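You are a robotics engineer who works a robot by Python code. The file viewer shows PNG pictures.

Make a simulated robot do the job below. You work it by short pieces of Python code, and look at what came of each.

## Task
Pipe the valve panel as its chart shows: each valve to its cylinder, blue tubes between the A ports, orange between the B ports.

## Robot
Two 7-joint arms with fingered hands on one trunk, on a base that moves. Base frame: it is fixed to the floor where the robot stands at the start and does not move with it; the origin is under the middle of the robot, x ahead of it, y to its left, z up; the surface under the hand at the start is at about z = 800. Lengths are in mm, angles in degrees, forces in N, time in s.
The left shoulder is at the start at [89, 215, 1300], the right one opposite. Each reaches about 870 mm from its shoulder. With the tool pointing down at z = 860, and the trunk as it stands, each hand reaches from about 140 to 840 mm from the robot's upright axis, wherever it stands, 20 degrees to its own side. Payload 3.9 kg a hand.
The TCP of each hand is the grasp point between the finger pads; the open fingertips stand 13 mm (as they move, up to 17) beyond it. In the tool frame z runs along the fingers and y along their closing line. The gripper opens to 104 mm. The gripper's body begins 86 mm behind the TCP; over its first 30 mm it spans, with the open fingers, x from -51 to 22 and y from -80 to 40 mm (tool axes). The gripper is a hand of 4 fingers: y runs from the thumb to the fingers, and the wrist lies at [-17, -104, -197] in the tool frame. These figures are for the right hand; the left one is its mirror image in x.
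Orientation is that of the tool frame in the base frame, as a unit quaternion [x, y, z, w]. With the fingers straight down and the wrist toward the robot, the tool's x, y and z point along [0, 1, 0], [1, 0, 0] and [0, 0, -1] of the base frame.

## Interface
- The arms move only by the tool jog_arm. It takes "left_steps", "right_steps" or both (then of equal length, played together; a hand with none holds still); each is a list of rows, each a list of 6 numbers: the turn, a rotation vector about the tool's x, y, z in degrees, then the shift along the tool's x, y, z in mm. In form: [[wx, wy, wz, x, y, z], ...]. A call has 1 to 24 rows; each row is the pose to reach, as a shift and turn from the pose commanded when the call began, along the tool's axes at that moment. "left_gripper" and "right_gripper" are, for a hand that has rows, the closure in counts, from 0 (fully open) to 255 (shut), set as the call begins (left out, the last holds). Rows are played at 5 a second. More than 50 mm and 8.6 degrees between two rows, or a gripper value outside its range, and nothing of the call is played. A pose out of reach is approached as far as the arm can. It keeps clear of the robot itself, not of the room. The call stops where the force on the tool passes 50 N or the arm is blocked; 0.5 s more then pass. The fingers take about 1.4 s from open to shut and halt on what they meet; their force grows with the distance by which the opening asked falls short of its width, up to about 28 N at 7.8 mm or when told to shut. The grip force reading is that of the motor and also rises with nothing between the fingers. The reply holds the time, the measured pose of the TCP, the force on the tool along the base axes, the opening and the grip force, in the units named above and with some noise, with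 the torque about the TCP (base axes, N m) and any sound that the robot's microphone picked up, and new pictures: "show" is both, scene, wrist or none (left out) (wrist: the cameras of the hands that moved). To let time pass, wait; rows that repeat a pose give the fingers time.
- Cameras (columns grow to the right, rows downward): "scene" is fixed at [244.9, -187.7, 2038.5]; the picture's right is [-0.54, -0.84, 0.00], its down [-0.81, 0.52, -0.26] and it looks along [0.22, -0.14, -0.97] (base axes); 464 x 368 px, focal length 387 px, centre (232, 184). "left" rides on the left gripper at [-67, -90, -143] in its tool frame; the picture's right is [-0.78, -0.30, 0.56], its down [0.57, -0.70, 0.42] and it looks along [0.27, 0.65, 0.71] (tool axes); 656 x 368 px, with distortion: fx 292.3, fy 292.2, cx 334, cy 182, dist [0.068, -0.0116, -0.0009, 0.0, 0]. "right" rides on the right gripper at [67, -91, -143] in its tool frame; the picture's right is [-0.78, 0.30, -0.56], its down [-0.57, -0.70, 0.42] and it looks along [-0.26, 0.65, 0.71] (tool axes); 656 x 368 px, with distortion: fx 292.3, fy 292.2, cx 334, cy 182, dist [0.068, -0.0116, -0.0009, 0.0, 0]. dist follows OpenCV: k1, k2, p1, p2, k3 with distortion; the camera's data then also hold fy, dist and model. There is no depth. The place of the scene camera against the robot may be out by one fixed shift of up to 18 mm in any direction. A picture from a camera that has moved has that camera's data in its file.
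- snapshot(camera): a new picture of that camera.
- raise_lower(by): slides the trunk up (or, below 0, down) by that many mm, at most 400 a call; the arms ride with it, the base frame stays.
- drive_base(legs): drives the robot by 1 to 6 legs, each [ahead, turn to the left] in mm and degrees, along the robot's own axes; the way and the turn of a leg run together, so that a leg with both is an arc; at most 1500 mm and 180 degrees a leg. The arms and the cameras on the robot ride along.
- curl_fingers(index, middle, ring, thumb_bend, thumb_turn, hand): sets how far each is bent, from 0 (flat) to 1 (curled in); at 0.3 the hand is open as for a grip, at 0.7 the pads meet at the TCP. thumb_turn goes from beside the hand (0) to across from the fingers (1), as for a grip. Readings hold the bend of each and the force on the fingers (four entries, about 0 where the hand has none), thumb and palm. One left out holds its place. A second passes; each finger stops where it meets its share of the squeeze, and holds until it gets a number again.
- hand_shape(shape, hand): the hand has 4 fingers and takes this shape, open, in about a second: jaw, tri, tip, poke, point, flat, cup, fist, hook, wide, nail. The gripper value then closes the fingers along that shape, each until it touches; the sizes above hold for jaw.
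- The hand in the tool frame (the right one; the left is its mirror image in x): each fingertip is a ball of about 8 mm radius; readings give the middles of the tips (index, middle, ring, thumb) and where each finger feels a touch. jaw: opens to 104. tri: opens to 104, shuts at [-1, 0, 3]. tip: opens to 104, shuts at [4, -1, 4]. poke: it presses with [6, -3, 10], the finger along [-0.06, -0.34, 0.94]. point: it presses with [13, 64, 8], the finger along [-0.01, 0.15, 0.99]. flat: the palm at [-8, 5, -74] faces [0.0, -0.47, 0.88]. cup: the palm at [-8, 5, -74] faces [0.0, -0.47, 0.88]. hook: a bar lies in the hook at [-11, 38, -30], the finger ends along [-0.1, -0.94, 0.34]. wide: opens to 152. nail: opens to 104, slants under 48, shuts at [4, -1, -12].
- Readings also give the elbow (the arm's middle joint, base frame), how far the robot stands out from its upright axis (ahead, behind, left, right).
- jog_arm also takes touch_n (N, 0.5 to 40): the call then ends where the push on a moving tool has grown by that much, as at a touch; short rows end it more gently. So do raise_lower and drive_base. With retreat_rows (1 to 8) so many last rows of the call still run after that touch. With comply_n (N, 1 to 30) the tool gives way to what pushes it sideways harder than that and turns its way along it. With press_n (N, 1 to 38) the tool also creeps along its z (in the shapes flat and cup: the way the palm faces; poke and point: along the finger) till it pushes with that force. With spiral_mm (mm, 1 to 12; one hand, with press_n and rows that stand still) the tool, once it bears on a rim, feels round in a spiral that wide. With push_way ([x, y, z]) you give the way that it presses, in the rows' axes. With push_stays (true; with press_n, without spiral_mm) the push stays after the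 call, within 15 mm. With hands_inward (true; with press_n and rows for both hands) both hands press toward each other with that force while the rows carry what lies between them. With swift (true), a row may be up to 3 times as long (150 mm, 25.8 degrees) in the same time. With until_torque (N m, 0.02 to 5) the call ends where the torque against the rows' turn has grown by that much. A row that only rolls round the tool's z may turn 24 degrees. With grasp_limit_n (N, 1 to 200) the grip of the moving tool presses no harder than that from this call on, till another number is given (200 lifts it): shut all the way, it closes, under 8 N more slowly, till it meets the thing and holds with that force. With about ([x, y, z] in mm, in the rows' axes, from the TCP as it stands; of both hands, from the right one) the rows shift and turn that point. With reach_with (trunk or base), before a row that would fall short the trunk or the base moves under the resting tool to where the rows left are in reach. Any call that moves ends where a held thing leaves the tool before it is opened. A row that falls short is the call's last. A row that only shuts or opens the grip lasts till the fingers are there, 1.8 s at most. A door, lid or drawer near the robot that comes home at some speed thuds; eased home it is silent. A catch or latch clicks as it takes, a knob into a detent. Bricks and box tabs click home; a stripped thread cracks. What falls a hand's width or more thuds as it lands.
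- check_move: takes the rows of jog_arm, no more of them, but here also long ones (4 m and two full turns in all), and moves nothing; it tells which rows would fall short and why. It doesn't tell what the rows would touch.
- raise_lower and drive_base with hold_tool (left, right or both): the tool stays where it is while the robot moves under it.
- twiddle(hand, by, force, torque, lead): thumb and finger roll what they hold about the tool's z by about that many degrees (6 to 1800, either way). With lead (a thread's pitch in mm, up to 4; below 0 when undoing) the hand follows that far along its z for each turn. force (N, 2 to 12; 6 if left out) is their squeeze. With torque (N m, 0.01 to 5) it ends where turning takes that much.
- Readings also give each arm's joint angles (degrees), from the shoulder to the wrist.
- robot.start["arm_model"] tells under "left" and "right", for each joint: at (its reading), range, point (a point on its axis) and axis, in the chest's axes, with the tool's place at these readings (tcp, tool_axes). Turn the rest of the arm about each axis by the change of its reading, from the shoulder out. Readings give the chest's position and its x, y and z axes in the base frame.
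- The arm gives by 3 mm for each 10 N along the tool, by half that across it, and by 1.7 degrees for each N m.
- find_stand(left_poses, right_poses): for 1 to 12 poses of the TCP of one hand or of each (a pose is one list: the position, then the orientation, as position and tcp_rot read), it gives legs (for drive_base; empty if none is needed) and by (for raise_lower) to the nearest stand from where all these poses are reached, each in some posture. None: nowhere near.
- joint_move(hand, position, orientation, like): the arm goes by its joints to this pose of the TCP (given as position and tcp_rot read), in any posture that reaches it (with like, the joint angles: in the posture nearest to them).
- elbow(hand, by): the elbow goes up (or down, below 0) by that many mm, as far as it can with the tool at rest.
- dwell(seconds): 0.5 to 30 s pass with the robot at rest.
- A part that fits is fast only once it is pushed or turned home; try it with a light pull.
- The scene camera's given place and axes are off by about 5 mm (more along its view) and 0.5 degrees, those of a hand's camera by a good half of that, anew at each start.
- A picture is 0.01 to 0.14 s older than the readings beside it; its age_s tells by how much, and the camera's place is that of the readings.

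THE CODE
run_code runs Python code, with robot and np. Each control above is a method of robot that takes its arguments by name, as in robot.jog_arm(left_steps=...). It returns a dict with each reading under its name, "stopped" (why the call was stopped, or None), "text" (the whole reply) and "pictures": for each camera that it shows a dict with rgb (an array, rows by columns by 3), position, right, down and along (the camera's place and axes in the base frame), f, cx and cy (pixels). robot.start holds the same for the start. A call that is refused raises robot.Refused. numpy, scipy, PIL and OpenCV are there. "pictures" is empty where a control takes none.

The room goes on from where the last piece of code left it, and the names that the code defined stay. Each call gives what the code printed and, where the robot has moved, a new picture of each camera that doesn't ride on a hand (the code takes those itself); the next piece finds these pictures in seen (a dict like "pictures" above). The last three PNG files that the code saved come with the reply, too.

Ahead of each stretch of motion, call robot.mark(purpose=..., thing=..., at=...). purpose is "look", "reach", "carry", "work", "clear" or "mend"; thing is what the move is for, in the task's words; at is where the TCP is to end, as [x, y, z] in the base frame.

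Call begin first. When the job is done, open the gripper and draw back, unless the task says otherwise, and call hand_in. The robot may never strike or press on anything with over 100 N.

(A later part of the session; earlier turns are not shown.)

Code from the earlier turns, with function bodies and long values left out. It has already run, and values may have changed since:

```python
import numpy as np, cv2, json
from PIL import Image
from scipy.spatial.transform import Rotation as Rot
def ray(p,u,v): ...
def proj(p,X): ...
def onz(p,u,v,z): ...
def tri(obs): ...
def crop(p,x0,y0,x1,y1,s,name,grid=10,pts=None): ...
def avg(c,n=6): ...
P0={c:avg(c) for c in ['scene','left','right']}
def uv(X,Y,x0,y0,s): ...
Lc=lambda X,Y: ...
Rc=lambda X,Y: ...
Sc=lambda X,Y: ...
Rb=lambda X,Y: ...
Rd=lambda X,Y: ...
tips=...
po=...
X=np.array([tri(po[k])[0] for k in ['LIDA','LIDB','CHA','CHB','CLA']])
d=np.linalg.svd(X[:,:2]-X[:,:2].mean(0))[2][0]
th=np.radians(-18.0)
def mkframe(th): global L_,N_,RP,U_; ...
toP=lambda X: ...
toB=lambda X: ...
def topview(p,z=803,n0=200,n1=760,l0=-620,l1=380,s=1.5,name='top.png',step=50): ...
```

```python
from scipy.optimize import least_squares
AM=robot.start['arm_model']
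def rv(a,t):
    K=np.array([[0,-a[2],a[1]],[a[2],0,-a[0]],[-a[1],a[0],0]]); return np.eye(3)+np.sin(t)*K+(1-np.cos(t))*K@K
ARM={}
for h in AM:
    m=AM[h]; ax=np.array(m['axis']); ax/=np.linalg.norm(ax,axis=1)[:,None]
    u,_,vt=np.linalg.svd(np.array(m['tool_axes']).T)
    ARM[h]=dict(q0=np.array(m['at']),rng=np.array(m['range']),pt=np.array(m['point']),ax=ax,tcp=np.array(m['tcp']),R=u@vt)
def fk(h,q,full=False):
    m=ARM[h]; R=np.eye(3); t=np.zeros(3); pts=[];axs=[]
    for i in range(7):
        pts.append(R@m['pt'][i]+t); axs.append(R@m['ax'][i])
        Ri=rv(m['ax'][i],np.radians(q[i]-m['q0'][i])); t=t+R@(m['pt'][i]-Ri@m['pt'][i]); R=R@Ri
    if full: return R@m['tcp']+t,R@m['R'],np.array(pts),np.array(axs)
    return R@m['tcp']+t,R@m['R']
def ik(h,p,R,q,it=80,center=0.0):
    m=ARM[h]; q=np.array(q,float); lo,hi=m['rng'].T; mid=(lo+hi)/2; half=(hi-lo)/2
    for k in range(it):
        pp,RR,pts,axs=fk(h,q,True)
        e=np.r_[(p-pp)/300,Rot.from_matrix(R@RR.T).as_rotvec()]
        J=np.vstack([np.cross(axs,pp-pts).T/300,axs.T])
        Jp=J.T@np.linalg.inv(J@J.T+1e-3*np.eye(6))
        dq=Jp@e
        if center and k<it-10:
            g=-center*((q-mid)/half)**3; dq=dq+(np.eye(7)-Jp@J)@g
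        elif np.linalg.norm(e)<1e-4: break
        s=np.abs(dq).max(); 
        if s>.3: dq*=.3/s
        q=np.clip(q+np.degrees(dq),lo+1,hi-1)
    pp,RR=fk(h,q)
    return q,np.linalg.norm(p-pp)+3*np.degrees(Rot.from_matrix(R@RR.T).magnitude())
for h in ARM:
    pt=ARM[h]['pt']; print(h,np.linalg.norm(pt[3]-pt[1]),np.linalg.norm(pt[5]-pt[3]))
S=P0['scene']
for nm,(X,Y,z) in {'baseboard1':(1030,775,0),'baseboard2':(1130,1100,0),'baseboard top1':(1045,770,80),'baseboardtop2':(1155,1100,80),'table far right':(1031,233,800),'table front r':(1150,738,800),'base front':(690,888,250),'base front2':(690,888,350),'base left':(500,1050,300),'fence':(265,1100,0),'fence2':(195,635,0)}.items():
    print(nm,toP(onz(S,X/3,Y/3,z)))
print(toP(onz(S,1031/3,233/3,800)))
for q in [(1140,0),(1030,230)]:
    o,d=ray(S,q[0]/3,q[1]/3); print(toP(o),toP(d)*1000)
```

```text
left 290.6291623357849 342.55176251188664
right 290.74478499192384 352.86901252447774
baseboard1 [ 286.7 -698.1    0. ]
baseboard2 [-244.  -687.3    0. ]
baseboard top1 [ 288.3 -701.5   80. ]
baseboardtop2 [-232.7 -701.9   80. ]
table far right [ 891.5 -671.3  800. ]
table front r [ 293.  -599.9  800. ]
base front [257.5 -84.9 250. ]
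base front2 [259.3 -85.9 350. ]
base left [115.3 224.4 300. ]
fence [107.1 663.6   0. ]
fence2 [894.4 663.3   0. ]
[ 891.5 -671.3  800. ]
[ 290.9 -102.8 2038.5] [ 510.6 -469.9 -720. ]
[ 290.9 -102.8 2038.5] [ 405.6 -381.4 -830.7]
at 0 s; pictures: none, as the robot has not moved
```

```python
SG={'right':1,'left':-1}
def gripR(h,yaw,a=27,roll=0,pitch=0,case='A'):
    # orientation in PANEL frame
    d=np.array([1.,0,0]);up=np.array([0,0,1.]); a=np.radians(a)
    x=(np.cos(a)*d+np.sin(a)*up)*SG[h]*(1 if case=='A' else -1); z=np.sin(a)*d-np.cos(a)*up; y=np.cross(z,x)
    return Rot.from_euler('ZYX',[yaw,-pitch,roll],degrees=True).as_matrix()@np.stack([x,y,z],1)
PORT={}
for i,nm in enumerate(['LID','CHUTE','CLAMP','GATE','KNOCKER']):
    PORT[nm+'A']=np.array([668,192.5-150*i,974.]); PORT[nm+'B']=np.array([668,112.5-150*i,974.])
for i in range(5):
    PORT[f'V{i+1}A']=np.array([668,24-90*i,851.]); PORT[f'V{i+1}B']=np.array([668,-18-90*i,851.])
PL={'O1a':(624,251,8),'O1b':(633,209,14),'B1a':(604,171,-3),'B1b':(607,126,0),'B2a':(591,-14,16),'B2b':(597,-55,16),'O2a':(592,-137,0),'O2b':(582,-181,3),
'B4a':(577,-303,0),'B4b':(577,-350,0),'B3a':(498,29,65),'B3b':(458,52,65),'O3a':(385,57,138),'O3b':(360,21,130),'O4a':(513,-266,75),'O4b':(478,-242,73),'O5a':(552,-478,-62),'O5b':(512,-490,-62),'B5a':(390,-543,-90),'B5b':(348,-546,-88)}
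rng_=np.random.default_rng(0)
def inchest(stand,p,R):
    n,l,hd,z=stand; Rc_=Rot.from_euler('z',hd,degrees=True).as_matrix()
    return Rc_.T@(np.array(p,float)-np.array([n,l,z])),Rc_.T@R
def margin(h,q):
    lo,hi=ARM[h]['rng'].T; return np.minimum(q-lo,hi-q).min()
def best(h,stand,p,R,seeds):
    pc,Rc_=inchest(stand,p,R); out=[]
    for s in seeds:
        q,e=ik(h,pc,Rc_,s,it=50,center=.3)
        if e<2: out.append((margin(h,q),q))
    return sorted(out,key=lambda x:-x[0])
seeds={h:[ARM[h]['q0']]+[rng_.uniform(*(ARM[h]['rng'].T*.6)) for i in range(5)] for h in ARM}
for stand in [(0,0,0,1200)]:
    print(stand)
    for k,v in list(PL.items())+list(PORT.items()):
        if k in PL: p=np.array([v[0],v[1],808]); yaw=v[2]
        else: p=v-np.array([15,0,0]); yaw=0
        s=k.ljust(9)
        for h in ['left','right']:
            o=best(h,stand,p,gripR(h,yaw),seeds[h])
            s+=(' %s %3d %s'%(h[0],o[0][0],np.round(o[0][1]).astype(int)) if o else ' -').ljust(48)
        print(s)
```

```text
(0, 0, 0, 1200)
O1a       l  37 [  83   42 -109   74 -119   77  -11]      -                                              
O1b       l  33 [  84   32 -110   63 -112   81   -9]      -                                              
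B1a       l  35 [  84   37 -108   80 -123   79   -9]      -                                              
B1b       l  34 [  88   27 -113   72 -114   79   -7]      -                                              
B2a       l  18 [  84   -5 -104   31 -107   94   -8]      r  34 [  92   15 -113   71 -116   76  -10]     
B2b       -                                               r  33 [  91   22 -113   76 -119   75  -10]     
O2a       -                                               r  33 [  89   29 -113   77 -115   79   -4]     
O2b       -                                               r  34 [  87   39 -113   86 -122   78   -5]     
B4a       -                                               r  30 [  77   59 -104   93 -133   76  -13]     
B4b       -                                               r  27 [  6   5  -6  92 -36 -80 108]            
B3a       l   7 [  79   -1 -103   30  -83  108   29]      r  34 [  5  11 -50 106 -23 -69  91]            
B3b       l  13 [  82   10 -108   52  -76  102   40]      r  31 [  0   9 -54 108 -29 -71  92]            
O3a       l  32 [ 65  36 -92  70 -57  83  94]             r  25 [ 11  29 -47 119  45 -60  17]            
O3b       l  31 [ 68  29 -95  70 -58  83  93]             r  31 [  63   59  -95  113 -120   16 -131]     
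O4a       -                                               r  35 [  19   82  -47  105 -129   22 -109]     
O4b       -                                               r  23 [   4   78  -32  114 -141   30 -102]     
O5a       -                                               r  26 [  72   54 -104   52 -101   89   -3]     
O5b       -                                               r  27 [  71   62 -105   64 -102   88    2]     
B5a       -                                               r  18 [  51   79  -86   94   83  -97 -143]     
B5b       -                                               r  20 [  45   86  -83  104   80  -95 -141]     
LIDA      l  30 [ 100   48 -106   82 -111   85  -24]      -                                              
LIDB      l  28 [ 104   34 -108   74 -104   86  -21]      -                                              
CHUTEA    l  26 [ 105   22 -108   63 -100   88  -21]      r  22 [ 104    6 -106   43  -98   92  -25]     
CHUTEB    l  22 [ 104    7 -105   44  -98   92  -25]      r  26 [ 105   21 -108   62  -99   89  -21]     
CLAMPA    l   2 [  80  -20  -52   27   15 -105  152]      r  28 [ 104   33 -108   73 -103   86  -21]     
CLAMPB    -                                               r  30 [ 101   47 -106   82 -110   85  -24]     
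GATEA     -                                               r  31 [  96   58 -102   86 -116   83  -29]     
GATEB     -                                               r  35 [  88   69  -95   88 -122   80  -37]     
KNOCKERA  -                                               r  39 [  81   76  -89   86 -124   75  -44]     
KNOCKERB  -                                               r  39 [  74   82  -82   80 -125   68  -54]     
V1A       l  31 [  91    9 -108   47 -108   83  -19]      r  22 [  89   -1 -106   33 -108   85  -23]     
V1B       l  23 [  89    1 -105   35 -110   85  -22]      r  31 [  91    8 -108   46 -107   83  -19]     
V2A       l   3 [ 66 -19 -57  24   9 -95 157]             r  33 [  91   17 -109   56 -109   82  -17]     
V2B       -                                               r  34 [  91   24 -110   63 -111   80  -16]     
V3A       -                                               r  36 [  90   32 -110   69 -114   78  -16]     
V3B       -                                               r  38 [  89   39 -109   73 -117   77  -17]     
V4A       -                                               r  39 [  86   46 -107   76 -121   75  -20]     
V4B       -                                               r  39 [  83   52 -104   78 -124   74  -23]     
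V5A       -                                               r  36 [  79   58 -100   79 -128   71  -27]     
V5B       -                                               r  34 [  76   63  -97   78 -130   68  -32]
at 0 s; pictures: none, as the robot has not moved
```

```python
for nm,(a,b) in {'chart TL':((830,220),(350,297)),'post':((835,140),(353,247)),'chart BL':((958,436),(432,437))}.items():
    X,e=tri([(P0['left'],a[0]/2,a[1]/2),(S,b[0]/3,b[1]/3)]); print(nm,toP(X),e)
rs=[robot.snapshot(camera='left') for i in range(8)]
print(rs[0].keys())
np.set_printoptions(precision=2)
for k in ['left_position','left_tcp_rot','left_ft_force','left_joint angles','robot x, y, heading']:
    if k in rs[0]: print(k,np.mean([r[k] for r in rs],0),np.std([r[k] for r in rs],0))
print(np.std([r['pictures']['left']['position'] for r in rs],0))
qh=np.array([88,35,-108,75,-115,80,-15.])
need={'left':['O1a','B1b','B2a','B2b','O3a','LIDA','CHUTEB','V1B','V2A','V2B'],'right':['B2a','O2a','B3b','O3a','O4b','O5a','B5a','B5b','V2A','V3A','V5B','CLAMPA','KNOCKERB']}
for stand in [(50,5,-6,1200),(50,5,0,1200),(50,5,-6,1271)]:
    print(stand)
    for h in need:
        for k in need[h]:
            if k in PL: v=PL[k]; p=np.array([v[0],v[1],808]); yaw=v[2]
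            else: p=PORT[k]-np.array([15,0,0]); yaw=0
            q=qh.copy()
            for f in [0,.33,.66,1]:
                pc,Rc_=inchest(stand,p,gripR(h,yaw*f)); q,e=ik(h,pc,Rc_,q,it=30,center=.3)
            el=fk(h,q,True)[2][3]; el=Rot.from_euler('z',stand[2],degrees=True).apply(el)+np.array([stand[0],stand[1],stand[3]])
            print('  ',h,k,round(e,1),round(margin(h,q)),np.round(q).astype(int),el.round())
```

```text
chart TL [ 719.3   33.7 1303.4] [1.0, 1.0]
post [ 746.4   21.1 1319.6] [1.8, 1.8]
chart BL [ 686.5   27.7 1104.9] [1.0, 1.0]
dict_keys(['stopped', 'text', 'taken', 'pictures'])
[0. 0. 0.]
(50, 5, -6, 1200)
   left O1a 0.0 33 [  80   55 -109   92 -123   82   -1] [ 419.  350. 1214.]
   left B1b 0.0 31 [  89   36 -116   89 -115   82    5] [ 450.  251. 1224.]
   left B2a 0.0 22 [  89    8 -112   57  -96   93    9] [ 435.  118. 1180.]
   left B2b 0.0 19 [  86    0 -109   43  -98   96    4] [ 416.   83. 1160.]
   left O3a 0.0 41 [ 62  48 -93  88 -59  74 100] [ 406.  346. 1127.]
   left LIDA 0.0 25 [  99   62 -105  100 -113   90  -15] [ 403.  352. 1304.]
   left CHUTEB 0.0 22 [ 108   19 -110   67  -93   93  -11] [ 434.  140. 1298.]
   left V1B 0.0 28 [  94   14 -111   61 -103   87   -6] [ 443.  136. 1217.]
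   left V2A 0.0 26 [  93    5 -109   48 -102   89  -10] [ 428.   96. 1196.]
   left V2B 0.0 18 [  90   -5 -106   33 -105   91  -15] [ 404.   57. 1172.]
   right B2a 0.0 32 [  95    9 -114   76 -115   77   -6] [ 405. -180. 1216.]
   right O2a 0.0 31 [  93   24 -116   83 -114   80    1] [ 406. -256. 1223.]
   right B3b 0.0 20 [ 102   12 -116  110 -144   68   -7] [ 405. -187. 1251.]
   right O3a 0.0 32 [  88   38 -115  107 -122    5 -116] [ 386. -332. 1219.]
   right O4b 0.0 18 [  11   81  -42  120 -146   30  -95] [ 120. -508. 1143.]
   right O5a 0.0 25 [  73   54 -104   61 -104   90    2] [ 334. -412. 1184.]
   right B5a 0.0 21 [ 59  77 -93  78 -99  94  19] [ 234. -487. 1193.]
   right B5b 0.0 22 [  52   84  -87   88 -103   93   20] [ 197. -501. 1199.]
   right V2A 0.0 33 [  95   13 -111   63 -107   82  -11] [ 407. -198. 1222.]
   right V3A 0.0 35 [  94   28 -112   76 -113   79  -11] [ 403. -272. 1237.]
   right V5B 0.0 33 [  78   61  -99   86 -131   70  -28] [ 319. -430. 1220.]
   right CLAMPA 0.0 29 [ 108   29 -109   80 -101   86  -16] [ 391. -254. 1313.]
   right KNOCKERB 0.0 38 [  76   81  -83   88 -126   70  -52] [ 240. -481. 1255.]
(50, 5, 0, 1200)
   left O1a 0.0 35 [  84   45 -112   86 -120   80   -3] [ 406.  341. 1215.]
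   left B1b 0.0 32 [  91   28 -115   83 -113   81    2] [ 430.  249. 1221.]
   left B2a 0.0 21 [  88   -1 -110   48  -99   94    4] [ 406.  117. 1167.]
   left B2b 0.0 12 [  85  -11 -106   31 -103   96   -3] [ 380.   77. 1143.]
   left O3a 0.0 39 [ 66  40 -95  82 -58  76  99] [ 391.  340. 1124.]
   left LIDA 0.0 28 [ 103   52 -107   94 -110   87  -17] [ 390.  341. 1310.]
   left CHUTEB 0.0 22 [ 109   10 -108   59  -93   93  -15] [ 411.  136. 1286.]
   left V1B 0.0 28 [  94    5 -109   52 -104   87  -11] [ 417.  134. 1203.]
   left V2A 0.0 18 [  92   -5 -106   37 -105   89  -16] [ 396.   91. 1179.]
   left V2B 0.0 3 [  88  -20 -100   14 -113   90  -26] [ 353.   37. 1148.]
   right B2a 0.0 32 [  95   16 -115   82 -115   78   -1] [ 429. -177. 1224.]
   right O2a 0.0 31 [  91   32 -116   88 -115   81    4] [ 427. -258. 1227.]
   right B3b 0.0 21 [ 102   15 -119  114 -143   70   -2] [ 425. -163. 1259.]
   right O3a 0.0 32 [  78   49 -108  112 -125   10 -119] [ 393. -354. 1195.]
   right O4b 0.0 14 [  -6   85  -28  123 -150   28  -90] [ 131. -506. 1161.]
   right O5a 0.0 25 [  69   64 -101   68 -105   90    4] [ 341. -421. 1190.]
   right B5a 0.0 22 [ 48  85 -85  82 -99  93  20] [ 239. -487. 1198.]
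   right B5b 0.0 24 [  38   91  -76   91 -103   91   21] [ 204. -498. 1207.]
   right V2A 0.0 32 [  95   22 -112   71 -107   83   -7] [ 431. -202. 1232.]
   right V3A 0.0 34 [  92   37 -112   82 -115   81   -8] [ 422. -279. 1242.]
   right V5B 0.0 30 [  72   71  -93   92 -134   72  -28] [ 323. -439. 1217.]
   right CLAMPA 0.0 27 [ 107   38 -109   86 -103   88  -13] [ 410. -263. 1317.]
   right KNOCKERB 0.0 37 [  64   91  -73   93 -127   70  -52] [ 240. -483. 1254.]
(50, 5, -6, 1271)
   left O1a 0.0 36 [  74   47 -111   81 -126   77    2] [ 427.  324. 1239.]
   left B1b 0.0 31 [  80   29 -116   78 -119   79    6] [ 448.  233. 1240.]
   left B2a 0.0 24 [  77    1 -110   42 -105   91    5] [ 413.  104. 1188.]
   left B2b 0.0 12 [  74  -11 -105   23 -111   92   -2] [ 378.   59. 1166.]
   left O3a 0.0 42 [ 54  41 -91  76 -64  73  95] [ 395.  326. 1150.]
   left LIDA 0.0 29 [  93   56 -108   96 -117   86  -10] [ 421.  335. 1341.]
   left CHUTEB 0.0 25 [ 100   14 -110   62  -98   90   -8] [ 440.  129. 1321.]
   left V1B 0.0 30 [  84    7 -111   49 -109   84   -7] [ 432.  122. 1228.]
   left V2A 0.0 20 [  82   -3 -107   34 -111   86  -13] [ 407.   79. 1206.]
   left V2B 10.0 1 [  77  -22  -95    3 -123   84  -26] [ 341.   12. 1177.]
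   right B2a 0.0 26 [  85    3 -115   64 -122   75   -6] [ 396. -170. 1224.]
   right O2a 0.0 31 [  83   17 -116   72 -120   77    1] [ 402. -241. 1234.]
   right B3b 0.0 12 [  90    7 -120  100 -152   68   -7] [ 403. -182. 1255.]
   right O3a 0.0 33 [  77   33 -114   96 -127    3 -118] [ 383. -322. 1229.]
   right O4b 0.0 12 [   5   69  -40  109 -152   26 -103] [ 109. -488. 1150.]
   right O5a 0.0 31 [  66   45 -103   48 -105   84    0] [ 343. -384. 1202.]
   right B5a 0.0 27 [ 54  67 -95  66 -99  88  18] [ 256. -469. 1219.]
   right B5b 0.0 29 [  49   74  -92   76 -104   86   21] [ 223. -487. 1229.]
   right V2A 0.0 30 [  85    7 -111   53 -113   79  -12] [ 400. -183. 1234.]
   right V3A 0.0 34 [  85   21 -113   66 -118   76  -10] [ 404. -254. 1254.]
   right V5B 0.0 30 [  74   53 -103   76 -134   65  -23] [ 338. -407. 1255.]
   right CLAMPA 0.0 32 [ 101   24 -111   75 -106   83  -12] [ 403. -242. 1339.]
   right KNOCKERB 0.0 33 [  71   76  -86   84 -131   65  -46] [ 258. -475. 1300.]
at 0 s; pictures: none, as the robot has not moved
```

```python
ST=dict(robot.start); LOG=[]; SHOTS=[]
for c in P0: SHOTS.append(dict(cam=c,p=P0[c],tag='start',pos=np.array(ST[c+'_position']) if c!='scene' else None,quat=np.array(ST[c+'_tcp_rot']) if c!='scene' else None))
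def upd(r):
    for k,v in r.items():
        if k not in('pictures','text'): ST[k]=v
    LOG.append({k:v for k,v in r.items() if k!='pictures'})
    return r
def pose(h):
    return toP(ST[h+'_position']), RP.T@Rot.from_quat(ST[h+'_tcp_rot']).as_matrix()
def quatB(R): return Rot.from_matrix(RP@R).as_quat().tolist()
robot.mark(purpose='reach',thing='valve panel',at=[round(x) for x in toB([384,-500,1350])])
r=upd(robot.drive_base(legs=[[50,-24]]))
print(r['text'])
for h in ['left','right']: print(h,pose(h)[0])
```

```text
t: 1.8
left_position: [548.9, -341.9, 1361.7]
left_tcp_rot: [0.838, 0.546, -0.001, 0.0]
left_ft_force: [0.4, -0.8, -0.9]
left_wrist_torque: [0.0, -0.02, 0.04]
left_gripper_width: 103.6
left_grip_force: 0.2
left_shape: jaw
left_bend: [0.3, 0.3, 0.3, 0.3, 0.98]
left_finger forces: [0.0, 0.0, 0.1, 0.0, 0.0, 0.1]
left_fingertips: [[-11.2, 58.9, 3.2], [10.5, 59.6, 4.0], [35.2, 59.7, -0.2], [0.8, -59.6, 0.7]]
left_joint angles: [113.1, 27.2, -59.1, 56.5, -108.1, 95.0, -128.9]
left_elbow: [451.8, 33.2, 1431.3]
right_position: [212.2, -593.0, 1351.2]
right_tcp_rot: [0.838, 0.546, -0.001, 0.001]
right_ft_force: [-0.2, 0.1, -0.1]
right_wrist_torque: [-0.02, 0.02, 0.02]
right_gripper_width: 103.5
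right_grip_force: 0.0
right_shape: jaw
right_bend: [0.3, 0.3, 0.3, 0.3, 0.98]
right_finger forces: [0.0, 0.0, 0.0, 0.0, 0.0, 0.0]
right_fingertips: [[12.2, 58.6, 3.5], [-11.0, 60.0, 3.9], [-35.0, 60.1, -0.3], [-0.3, -59.6, 1.7]]
right_joint angles: [1.6, 81.1, 55.2, 116.6, 91.9, -110.7, 20.8]
right_elbow: [-77.2, -516.1, 1252.0]
trunk travel left (down, up): [-725.0, 215.0]
robot x, y, heading: [49.4, -9.3, -23.6]
stands out: [669.0, 235.0, 290.0, 576.0]
chest position: [49.0, -8.9, 1271.8]
chest axes: [[0.9144, -0.4049, -0.0001], [0.4049, 0.9144, -0.0011], [0.0005, 0.0009, 1.0]]
left [ 627.69 -155.55 1361.7 ]
right [ 385.06 -498.4  1351.2 ]
at 2 s; pictures: scene
```

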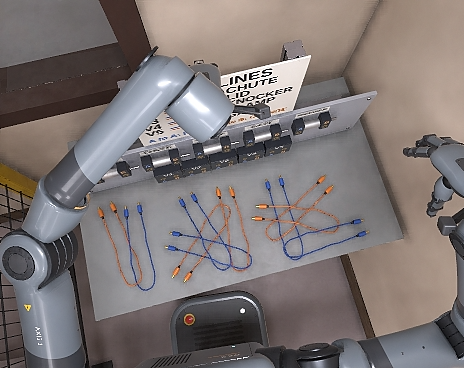

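```python
def shot(c,tag='',n=4):
    p=avg(c,n)
    SHOTS.append(dict(cam=c,p=p,tag=tag,pos=np.array(ST[c+'_position']) if c!='scene' else None,quat=np.array(ST[c+'_tcp_rot']) if c!='scene' else None))
    return p
def save(p,name,s=2):
    Image.fromarray(cv2.resize(p['rgb'],None,fx=s,fy=s,interpolation=cv2.INTER_CUBIC)).save(name)
P1={c:shot(c,'turned') for c in ['scene','left','right']}
robot.mark(purpose='reach',thing='blue tube',at=toB([575,-350,870]).round().tolist())
r=upd(robot.hand_shape(shape='tip',hand='right'))
for k in r:
    if k.startswith('right'): print(k,r[k])
save(P1['left'],'a.png'); save(P1['right'],'b.png')
p=avg('right',2); q=avg('scene',4)
im=np.hstack([cv2.resize(p['rgb'][:,250:],None,fx=2,fy=2),cv2.resize(q['rgb'][110:257,380:464],(420,736),interpolation=cv2.INTER_CUBIC)]); Image.fromarray(im).save('c.png')
```

```text
right_position [211.9, -595.3, 1351.4]
right_tcp_rot [0.838, 0.546, 0.0, 0.0]
right_ft_force [0.9, 0.5, -0.4]
right_wrist_torque [0.04, 0.0, 0.0]
right_gripper_width 98.0
right_grip_force 0.0
right_shape tip
right_bend [0.32, 0.9, 0.92, 0.3, 0.98]
right_finger forces [0.1, 0.0, 0.0, 0.1, 0.0, 0.1]
right_fingertips [[11.8, 58.4, 3.9], [-11.0, -2.4, -40.7], [-29.8, -6.8, -50.4], [-0.3, -59.6, 1.7]]
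right_joint angles [1.6, 81.1, 55.2, 116.6, 91.9, -110.7, 20.8]
right_elbow [-77.2, -516.1, 1252.0]
at 3 s; pictures: scene, a.png, b.png, c.png
```

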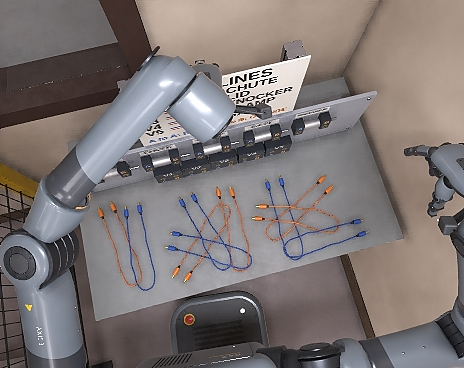

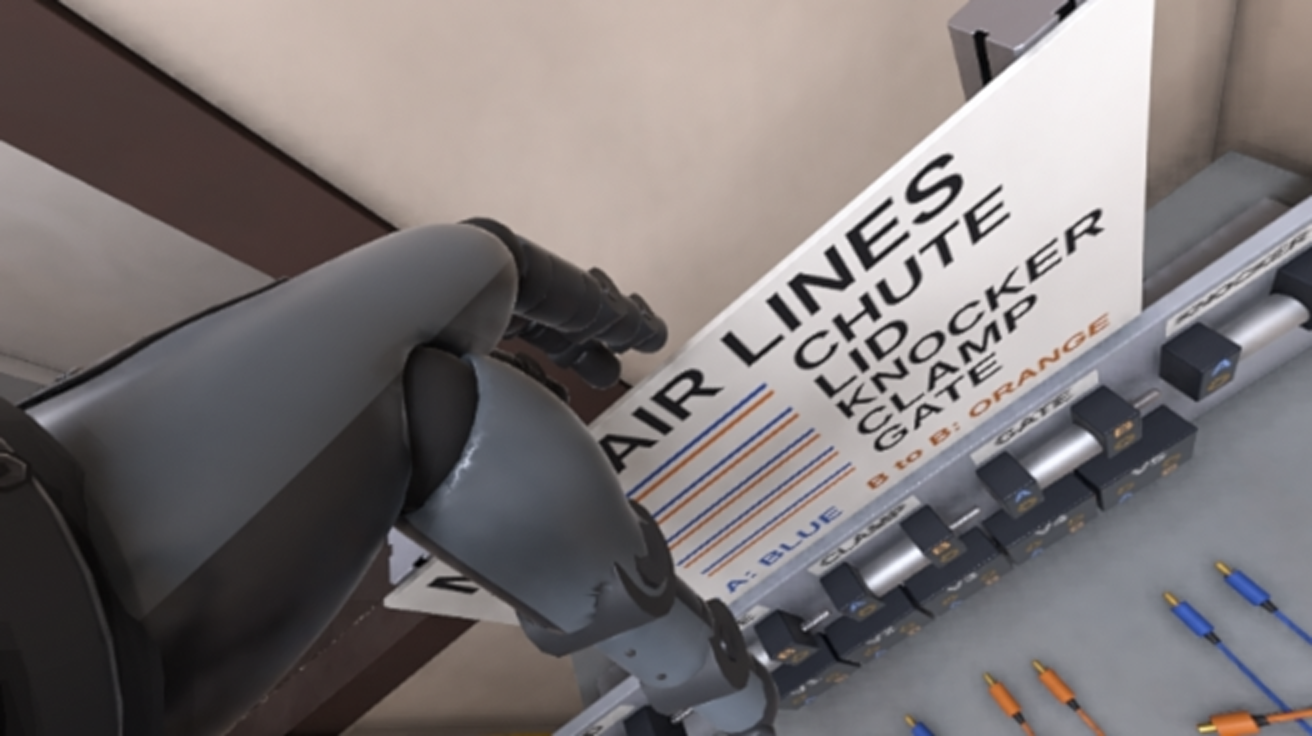

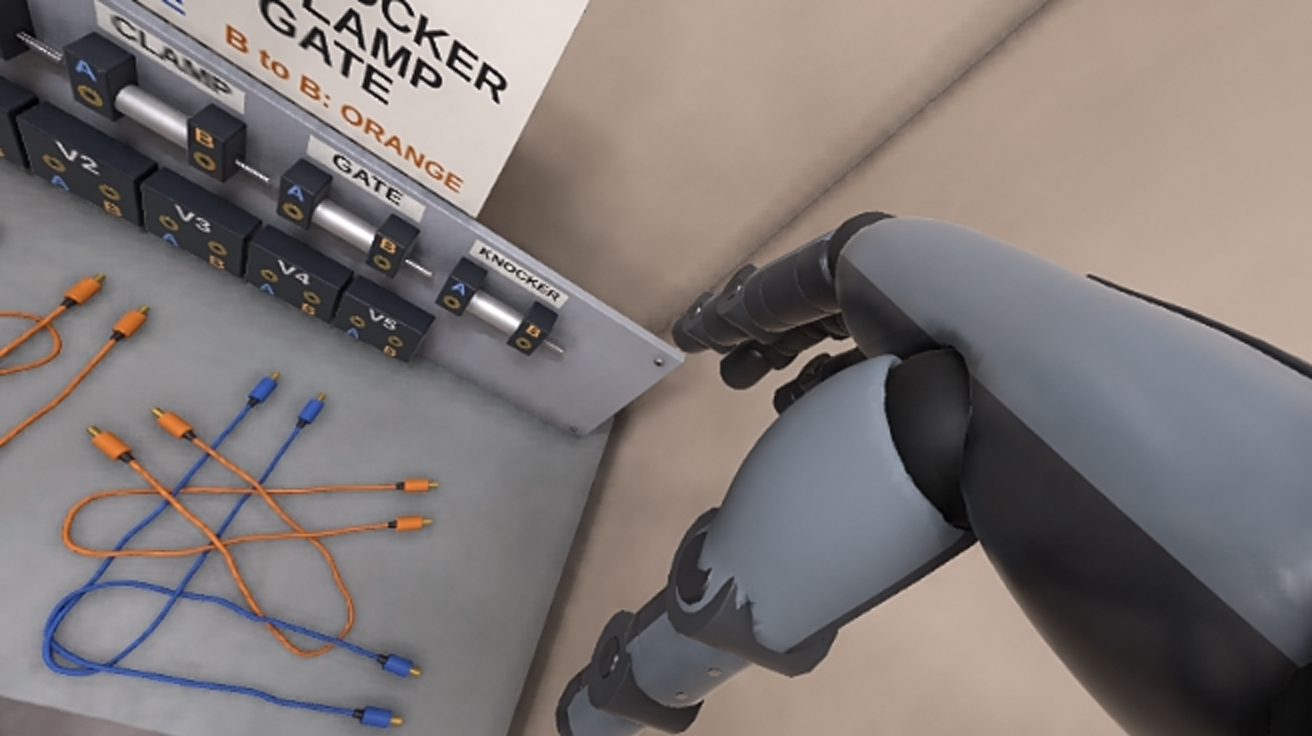

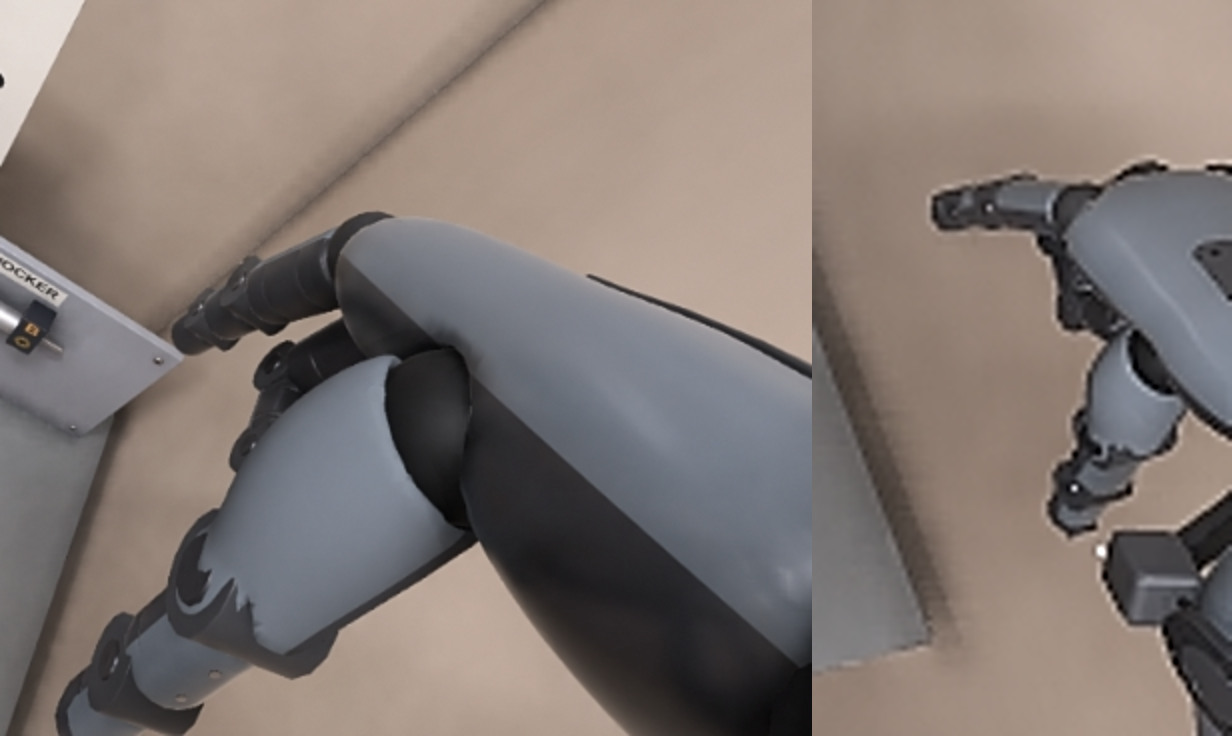

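```python
def toolcam(h):
    s=SG[h]
    p=dict(P0[h]); Rt=np.array([[0,1,0],[1,0,0],[0,0,-1.]]).T
    return dict(position=np.array([67*s,-90.5,-143.]),right=Rt.T@P0[h]['right'],down=Rt.T@P0[h]['down'],along=Rt.T@P0[h]['along'],f=292.3,fy=292.2,cx=334.,cy=182.,dist=P0[h]['dist'])
TC={h:toolcam(h) for h in ['left','right']}
np.set_printoptions(precision=3)
print(TC['right'])
o,d=ray(TC['right'],386,182); print('middle PIP',o+d*(-11-o[0])/d[0])
o,d=ray(TC['right'],372,228); print('middle DIP',o+d*(-11-o[0])/d[0])
crop(p,260,100,480,368,5,'a.png',pts=proj(TC['right'],ST['right_fingertips']+[[4,-1,4]]))
crop(P1['right'],10,170,230,368,6,'b.png')
for s in SHOTS:
    if s['cam']!='scene':
        R=Rot.from_quat(s['quat']).as_matrix(); print(s['cam'],R.T@(s['p']['position']-s['pos']),R.T@s['p']['along'])
print(p['position'],P1['right']['position'])
```

```text
{'position': array([  67. ,  -90.5, -143. ]), 'right': array([-0.776,  0.296, -0.556]), 'down': array([-0.572, -0.701,  0.425]), 'along': array([-0.264,  0.648,  0.714]), 'f': 292.3, 'fy': 292.2, 'cx': 334.0, 'cy': 182.0, 'dist': array([ 0.068, -0.012, -0.001,  0.   ,  0.   ])}
middle PIP [-11.     45.481 -23.685]
middle DIP [-11.      8.401 -21.502]
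left [ -66.8  -91.8 -142.6] [0.266 0.647 0.715]
right [  67.7  -89.4 -141.7] [-0.264  0.649  0.714]
left [ -65.422  -91.071 -142.091] [0.266 0.649 0.713]
right [  66.694  -90.326 -144.838] [-0.265  0.648  0.714]
[ 156.9 -495.9 1492.9] [ 156.6 -495.1 1495.8]
at 3 s; pictures: a.png, b.png
```

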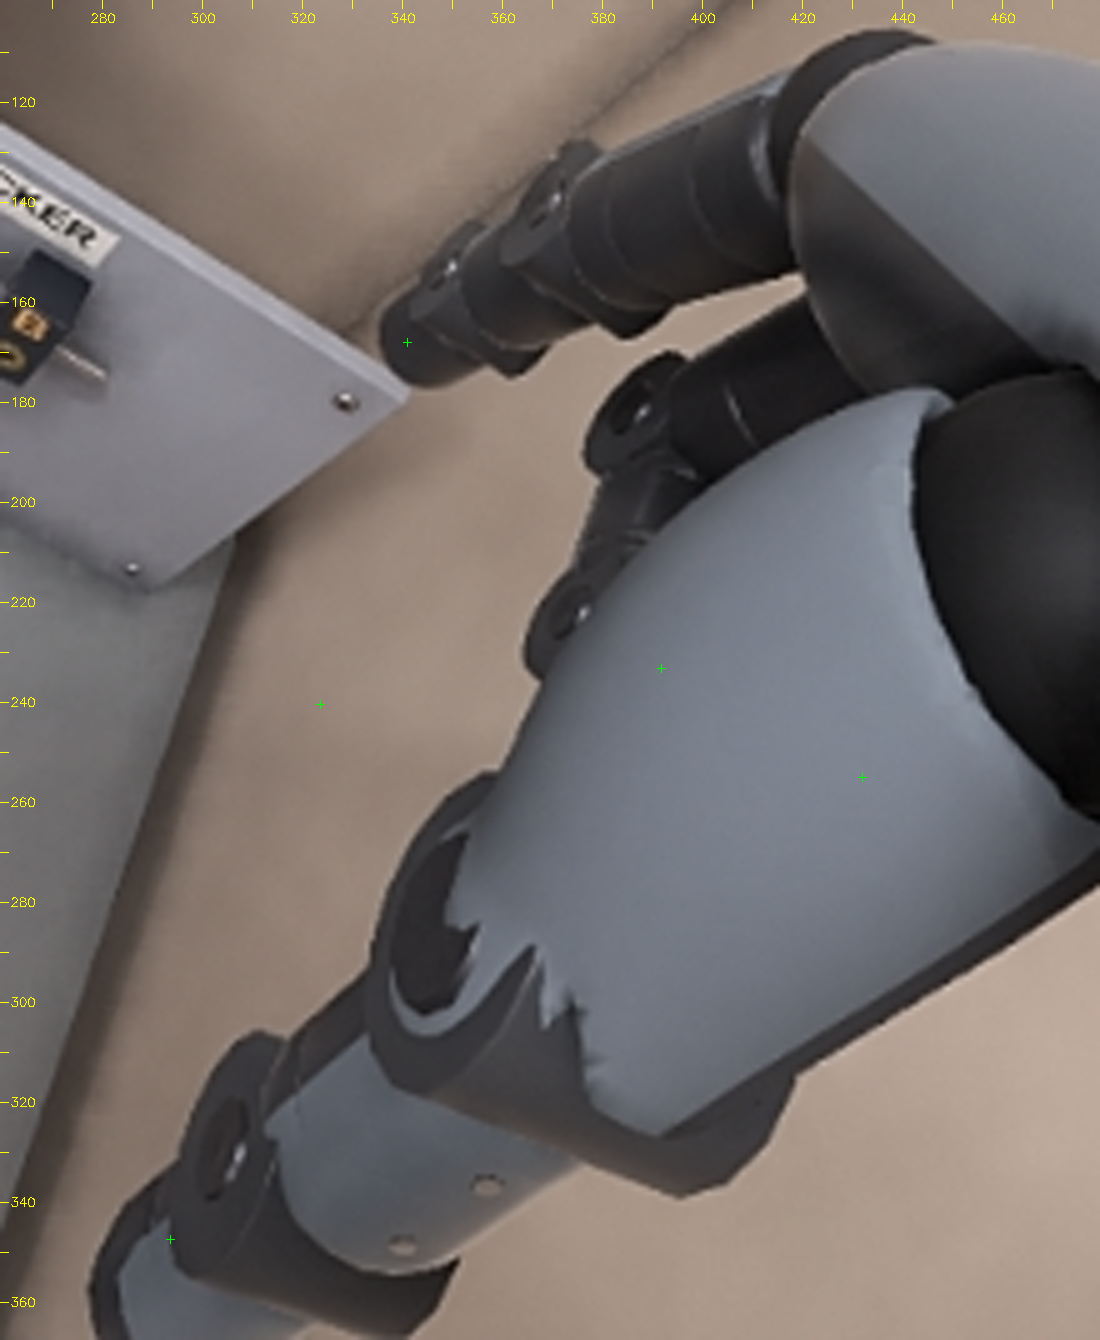

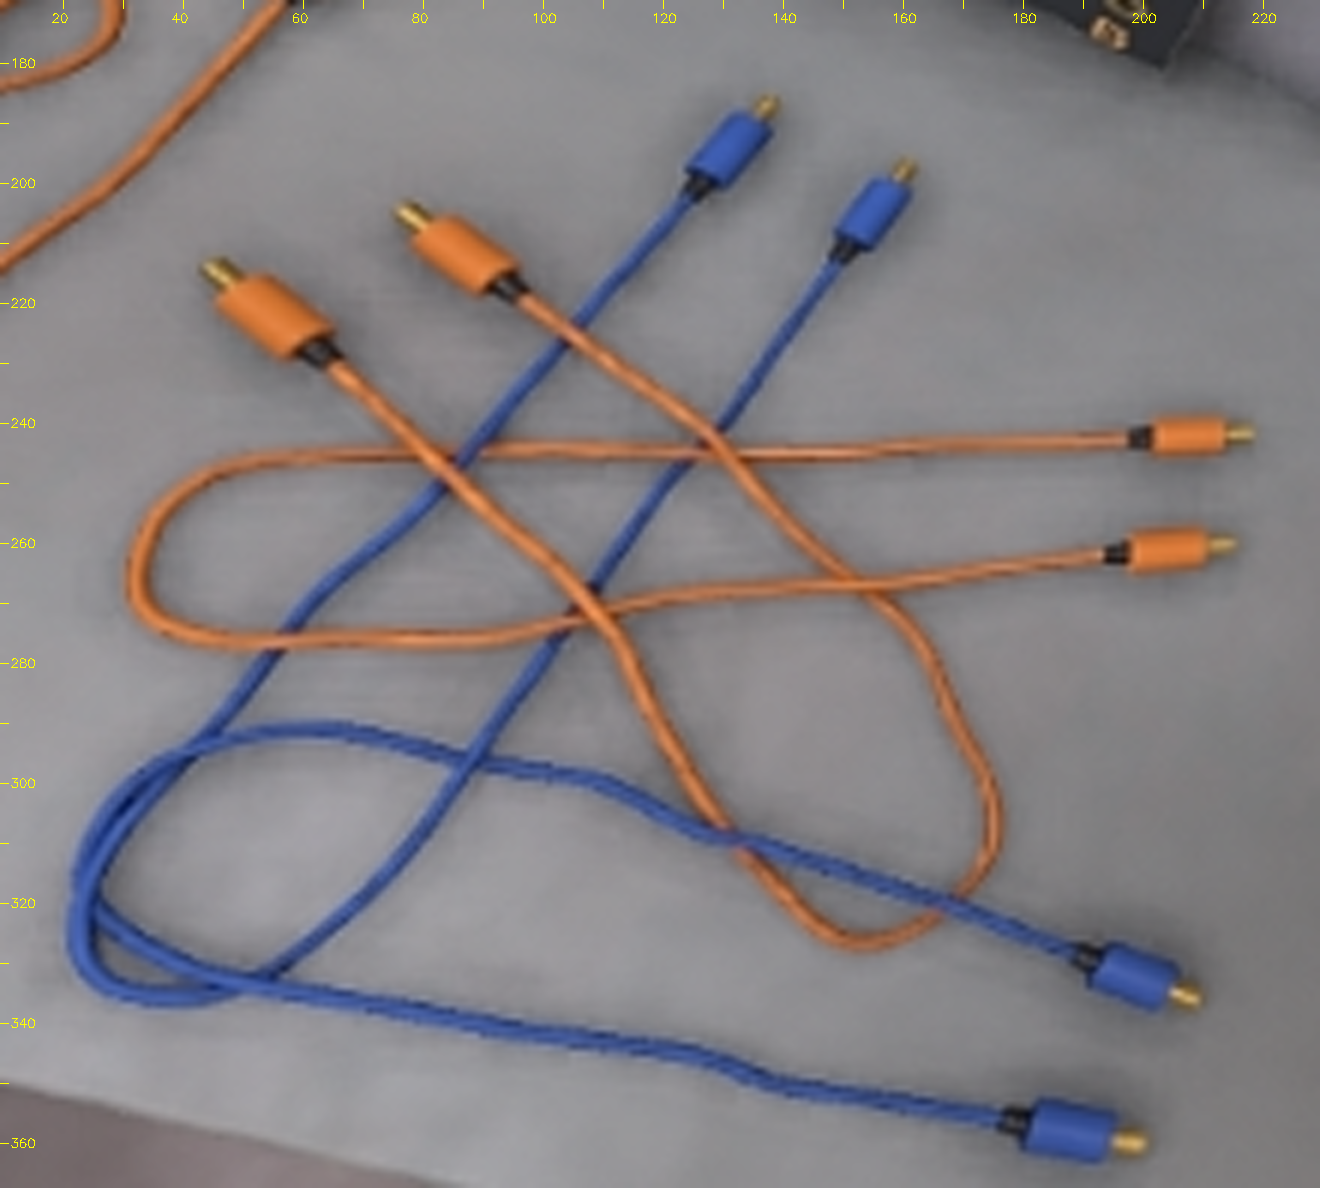

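```python
def rect(p,c,half=14,res=.25):
    g=np.arange(-half,half+1e-6,res); ll,zz=np.meshgrid(c[1]-g,c[2]-g)
    X=toB(np.stack([np.full(ll.size,c[0]),ll.ravel(),zz.ravel()],1)); q=proj(p,X).astype(np.float32)
    n=len(g); ok=(q[:,0].min()>-3 and q[:,1].min()>-3 and q[:,0].max()<p['rgb'].shape[1]+2 and q[:,1].max()<p['rgb'].shape[0]+2)
    return cv2.remap(p['rgb'],q[:,0].reshape(n,n),q[:,1].reshape(n,n),cv2.INTER_CUBIC,borderMode=cv2.BORDER_REPLICATE),ok
def findring(p,c,search=7,ro=6.4,ri=3.2):
    res=.25; half=search+8.5
    Xb=toB(c); v=Xb-p['position']
    if v@p['along']<.45*np.linalg.norm(v): return None
    q=proj(p,Xb)
    if not(6<q[0]<p['rgb'].shape[1]-6 and 6<q[1]<p['rgb'].shape[0]-6): return None
    im,ok=rect(p,c,half,res); f=im.astype(np.float32)
    y=np.minimum(f[...,0],f[...,1]*1.15)*.5+f[...,1]*.5-f[...,2]*.8
    g=np.arange(-8.5,8.5+1e-6,res); rr=np.hypot(*np.meshgrid(g,g)); T=((rr<ro)&(rr>ri)).astype(np.float32); T=cv2.GaussianBlur(T,(0,0),3)
    M=(rr<8.5).astype(np.float32)
    Cc=cv2.matchTemplate(y,T,cv2.TM_CCOEFF_NORMED,mask=M); Cc=np.nan_to_num(Cc,nan=-1,posinf=-1,neginf=-1)
    j,i=np.unravel_index(Cc.argmax(),Cc.shape)
    if min(i,j)==0 or max(i,j)==Cc.shape[0]-1: return None
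    c2=c+np.array([0,search-i*res,search-j*res])
    return proj(p,toB(c2)),Cc[j,i],c2,abs(toP(v)[0])/np.linalg.norm(v)
def ringsheet(shots,name,ports=None):
    rows=[]
    for s in shots:
        p=s.get('pc',s['p']); row=[]
        for k in (ports or PORT):
            f=findring(p,PORT[k])
            if f is None: row.append(np.zeros((72,72,3),np.uint8)); continue
            im=cv2.resize(rect(p,f[2],12)[0],(72,72)); cv2.circle(im,(36,36),19,(0,255,0),1); cv2.putText(im,'%.2f'%f[1],(0,10),0,.35,(255,255,255),1); cv2.putText(im,k[:3]+k[-1],(0,70),0,.35,(255,255,255),1); row.append(im)
        rows.append(np.hstack(row))
    Image.fromarray(np.vstack(rows)).save(name)
HS=[s for s in SHOTS if s['cam']!='scene']
ringsheet(HS,'a.png')
for s in HS:
    print(s['cam'],s['tag'])
    for k in PORT:
        f=findring(s['p'],PORT[k])
        if f and f[1]>.6: print('   ',k,round(float(f[1]),2),(f[2]-PORT[k])[1:],round(f[3],2))
```

```text
left start
right start
    CHUTEB 0.6 [-2.5   2.75] 0.42
    CLAMPA 0.64 [-2.    2.75] 0.43
    GATEA 0.65 [-3.75  1.5 ] 0.45
    GATEB 0.62 [-4.75  0.75] 0.45
    KNOCKERA 0.62 [-5.25  0.75] 0.44
    V1A 0.62 [-2.75  6.  ] 0.35
    V1B 0.68 [-3.  6.] 0.35
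    V2A 0.62 [-3.25  6.25] 0.36
    V2B 0.72 [-3.25  5.  ] 0.37
    V3A 0.64 [-3.5   5.25] 0.37
    V3B 0.67 [-3.5  5. ] 0.38
    V4A 0.72 [-3.75  5.25] 0.38
    V4B 0.78 [-4.25  4.25] 0.38
    V5A 0.68 [-4.5  4. ] 0.38
    V5B 0.74 [-5.    3.75] 0.38
left turned
    GATEA 0.61 [2.   4.25] 0.25
    GATEB 0.62 [2.   1.75] 0.24
    KNOCKERA 0.61 [1.75 0.25] 0.24
right turned
    GATEB 0.61 [-5.25  6.25] 0.57
    KNOCKERB 0.67 [-5.5   5.75] 0.57
at 3 s; pictures: a.png
```

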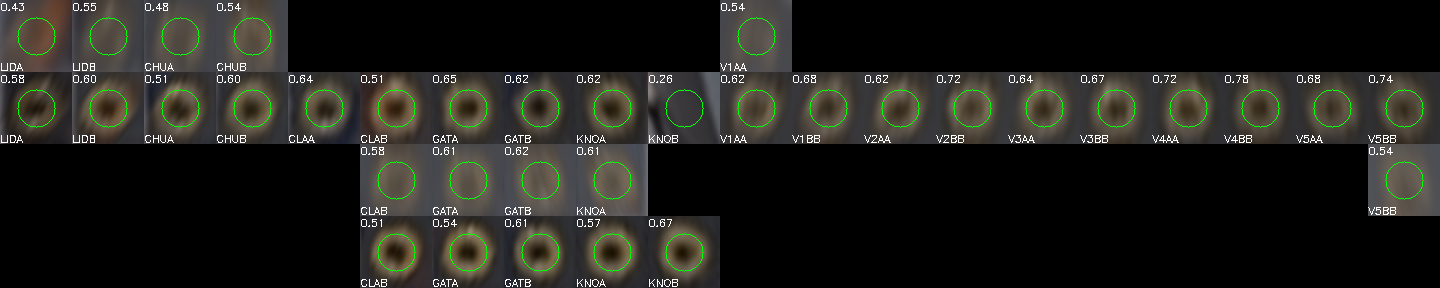

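```python
from scipy.ndimage import gaussian_filter1d
from scipy.spatial.transform import Slerp
CMD={h:pose(h) for h in ['left','right']}
PINCH={'right':np.array([4.,-1,4.5]),'left':np.array([-4.,-1,4.5])}
def rows_from(h,poses):
    p0,R0=CMD[h]
    return [np.r_[np.degrees(Rot.from_matrix(R0.T@R).as_rotvec()),R0.T@(p-p0)].round(3).tolist() for p,R in poses]
def play(h,poses,grip=None,trust=.25,**kw):
    r=None
    for i in range(0,len(poses),24):
        ch=poses[i:i+24]; a={h+'_steps':rows_from(h,ch)}
        if grip is not None and i==0: a[h+'_gripper']=int(grip)
        r=upd(robot.jog_arm(**a,**kw))
        pm,Rm=pose(h)
        if r['stopped'] or 'press_n' in kw or np.linalg.norm(pm-ch[-1][0])>8:
            CMD[h]=(pm,Rm)
            if r['stopped'] or 'press_n' not in kw: print('STOP/short:',r['stopped'],(pm-ch[-1][0]).round(1)); break
        else:
            pc,Rc_=ch[-1]
            CMD[h]=(pc+trust*(pm-pc),Rc_@Rot.from_rotvec(trust*Rot.from_matrix(Rc_.T@Rm).as_rotvec()).as_matrix())
    return r
def path(h,pts,R1,v=42,w=7.5,rot=(0,1),rnd=25,mids=(),ease=2.0):
    # pts: way of the PINCH point (panel frame); rotation runs over the share rot of the way
    p0,R0=CMD[h]; Pn=PINCH[h]
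    W=np.array([p0+R0@Pn]+[np.array(x,float) for x in pts]); s=np.r_[0,np.cumsum(np.linalg.norm(np.diff(W,axis=0),axis=1)+1e-6)]
    n=600; u=np.linspace(0,s[-1],n); D=np.stack([np.interp(u,s,W[:,i]) for i in range(3)],1)
    if len(pts)>1 and rnd:
        E=np.vstack([2*D[0]-D[:0:-1],D,2*D[-1]-D[-2::-1]]); D=gaussian_filter1d(E,min(rnd/s[-1]*n,n/4),axis=0)[n-1:2*n-1]
    f=np.clip((np.linspace(0,1,n)-rot[0])/(rot[1]-rot[0]),0,1); f=.5*f+.5*f*f*(3-2*f)
    keys=[R0]+list(mids)+[R1]; RR=Rot.from_matrix(np.array(keys)); ka=np.r_[0,np.cumsum((RR[:-1].inv()*RR[1:]).magnitude()+1e-6)]
    Rs=Slerp(ka/ka[-1],RR)(np.clip(f,0,1)); T=D-Rs.apply(Pn)
    c=np.r_[0,np.cumsum(np.hypot(np.linalg.norm(np.diff(T,axis=0),axis=1)/v,np.degrees((Rs[:-1].inv()*Rs[1:]).magnitude())/w*.0)*0+np.maximum(np.linalg.norm(np.diff(T,axis=0),axis=1)/v,np.degrees((Rs[:-1].inv()*Rs[1:]).magnitude())/w))]
    N=max(1,int(np.ceil(c[-1]+min(ease,c[-1]))))
    k=np.arange(N)+.5; sp=np.minimum(1,np.minimum(k,N-k)/max(ease,1e-3)); t=np.cumsum(sp)/sp.sum()*c[-1]
    idx=np.clip(np.round(np.interp(t,c,np.arange(n))).astype(int),0,n-1); idx[-1]=n-1
    M=Rs.as_matrix()
    return [(T[i],M[i]) for i in idx]
def pinch(h,meas=False):
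    p,R=pose(h) if meas else CMD[h]; return p+R@PINCH[h]
def mark(purpose,thing,p): robot.mark(purpose=purpose,thing=thing,at=toB(p).round().tolist())
def brief(h):
    np.set_printoptions(precision=1)
    print(h,'t',ST['t'],'pinch',pinch(h,True),'cmd',pinch(h),'F',toP(ST[h+'_ft_force']),'w',ST[h+'_gripper_width'],'gf',ST[h+'_grip_force'],'ff',ST[h+'_finger forces'],'q',np.round(ST[h+'_joint angles']).astype(int),'el',toP(ST[h+'_elbow']).round(),'chest z',ST['chest position'][2])
    print('   tips',ST[h+'_fingertips'][0],ST[h+'_fingertips'][3],'stopped:',ST['stopped'],{k:v for k,v in LOG[-1].items() if not(k.startswith('left') or k.startswith('right') or k in('t','text','stopped','chest axes','chest position','stands out','robot x, y, heading','trunk travel left (down, up)'))},{k:v for k,v in LOG[-1].items() if 'touch' in k})
ps=path('left',[[520,0,1340],[480,200,1170]],gripR('left',-70))
print(len(ps)); print(robot.check_move(left_steps=rows_from('left',ps))['text'])
mark('clear','valve panel',ps[-1][0])
r=play('left',ps); brief('left')
r=upd(robot.raise_lower(by=-70))
for h in CMD: CMD[h]=pose(h); brief(h)
p=shot('left','park'); save(p,'a.png'); p=shot('right','lowered')
```

```text
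13
every row is in reach
left fingertips at the last pose, as now bent (base frame): [[579.0, 39.0, 1175.0], [579.0, 59.0, 1164.0], [579.0, 82.0, 1157.0], [460.0, 46.0, 1172.0]]
left t 6.7 pinch [ 482.2  201.4 1171.5] cmd [ 480.6  200.4 1170.4] F [ 0.6 -0.1  0.4] w 103.6 gf 0.1 ff [0.1, 0.0, 0.1, 0.0, 0.0, 0.1] q [ -16   69   40  140 -107   81 -112] el [ 143.  498. 1187.] chest z 1270.7
   tips [-11.2, 58.9, 3.2] [0.8, -59.6, 0.7] stopped: None {} {}
left t 8.2 pinch [ 481.4  201.1 1102. ] cmd [ 481.4  201.1 1102. ] F [-0.3 -0.8 -0.1] w 103.6 gf 0.1 ff [0.1, 0.1, 0.0, 0.0, 0.0, 0.1] q [ -16   68   40  141 -108   81 -112] el [ 143.  496. 1116.] chest z 1205.0
   tips [-11.2, 58.9, 3.2] [0.8, -59.6, 0.7] stopped: None {} {}
right t 8.2 pinch [ 384.6 -495.7 1278.1] cmd [ 384.6 -495.7 1278.1] F [-0.5  0.6  0.2] w 97.8 gf 0.1 ff [0.0, 0.1, 0.0, 0.0, 0.1, 0.0] q [   2   81   55  117   92 -111   21] el [  85. -512. 1182.] chest z 1205.0
   tips [11.8, 58.4, 3.9] [-0.3, -59.6, 1.7] stopped: None {} {}
at 8 s; pictures: scene, a.png
```

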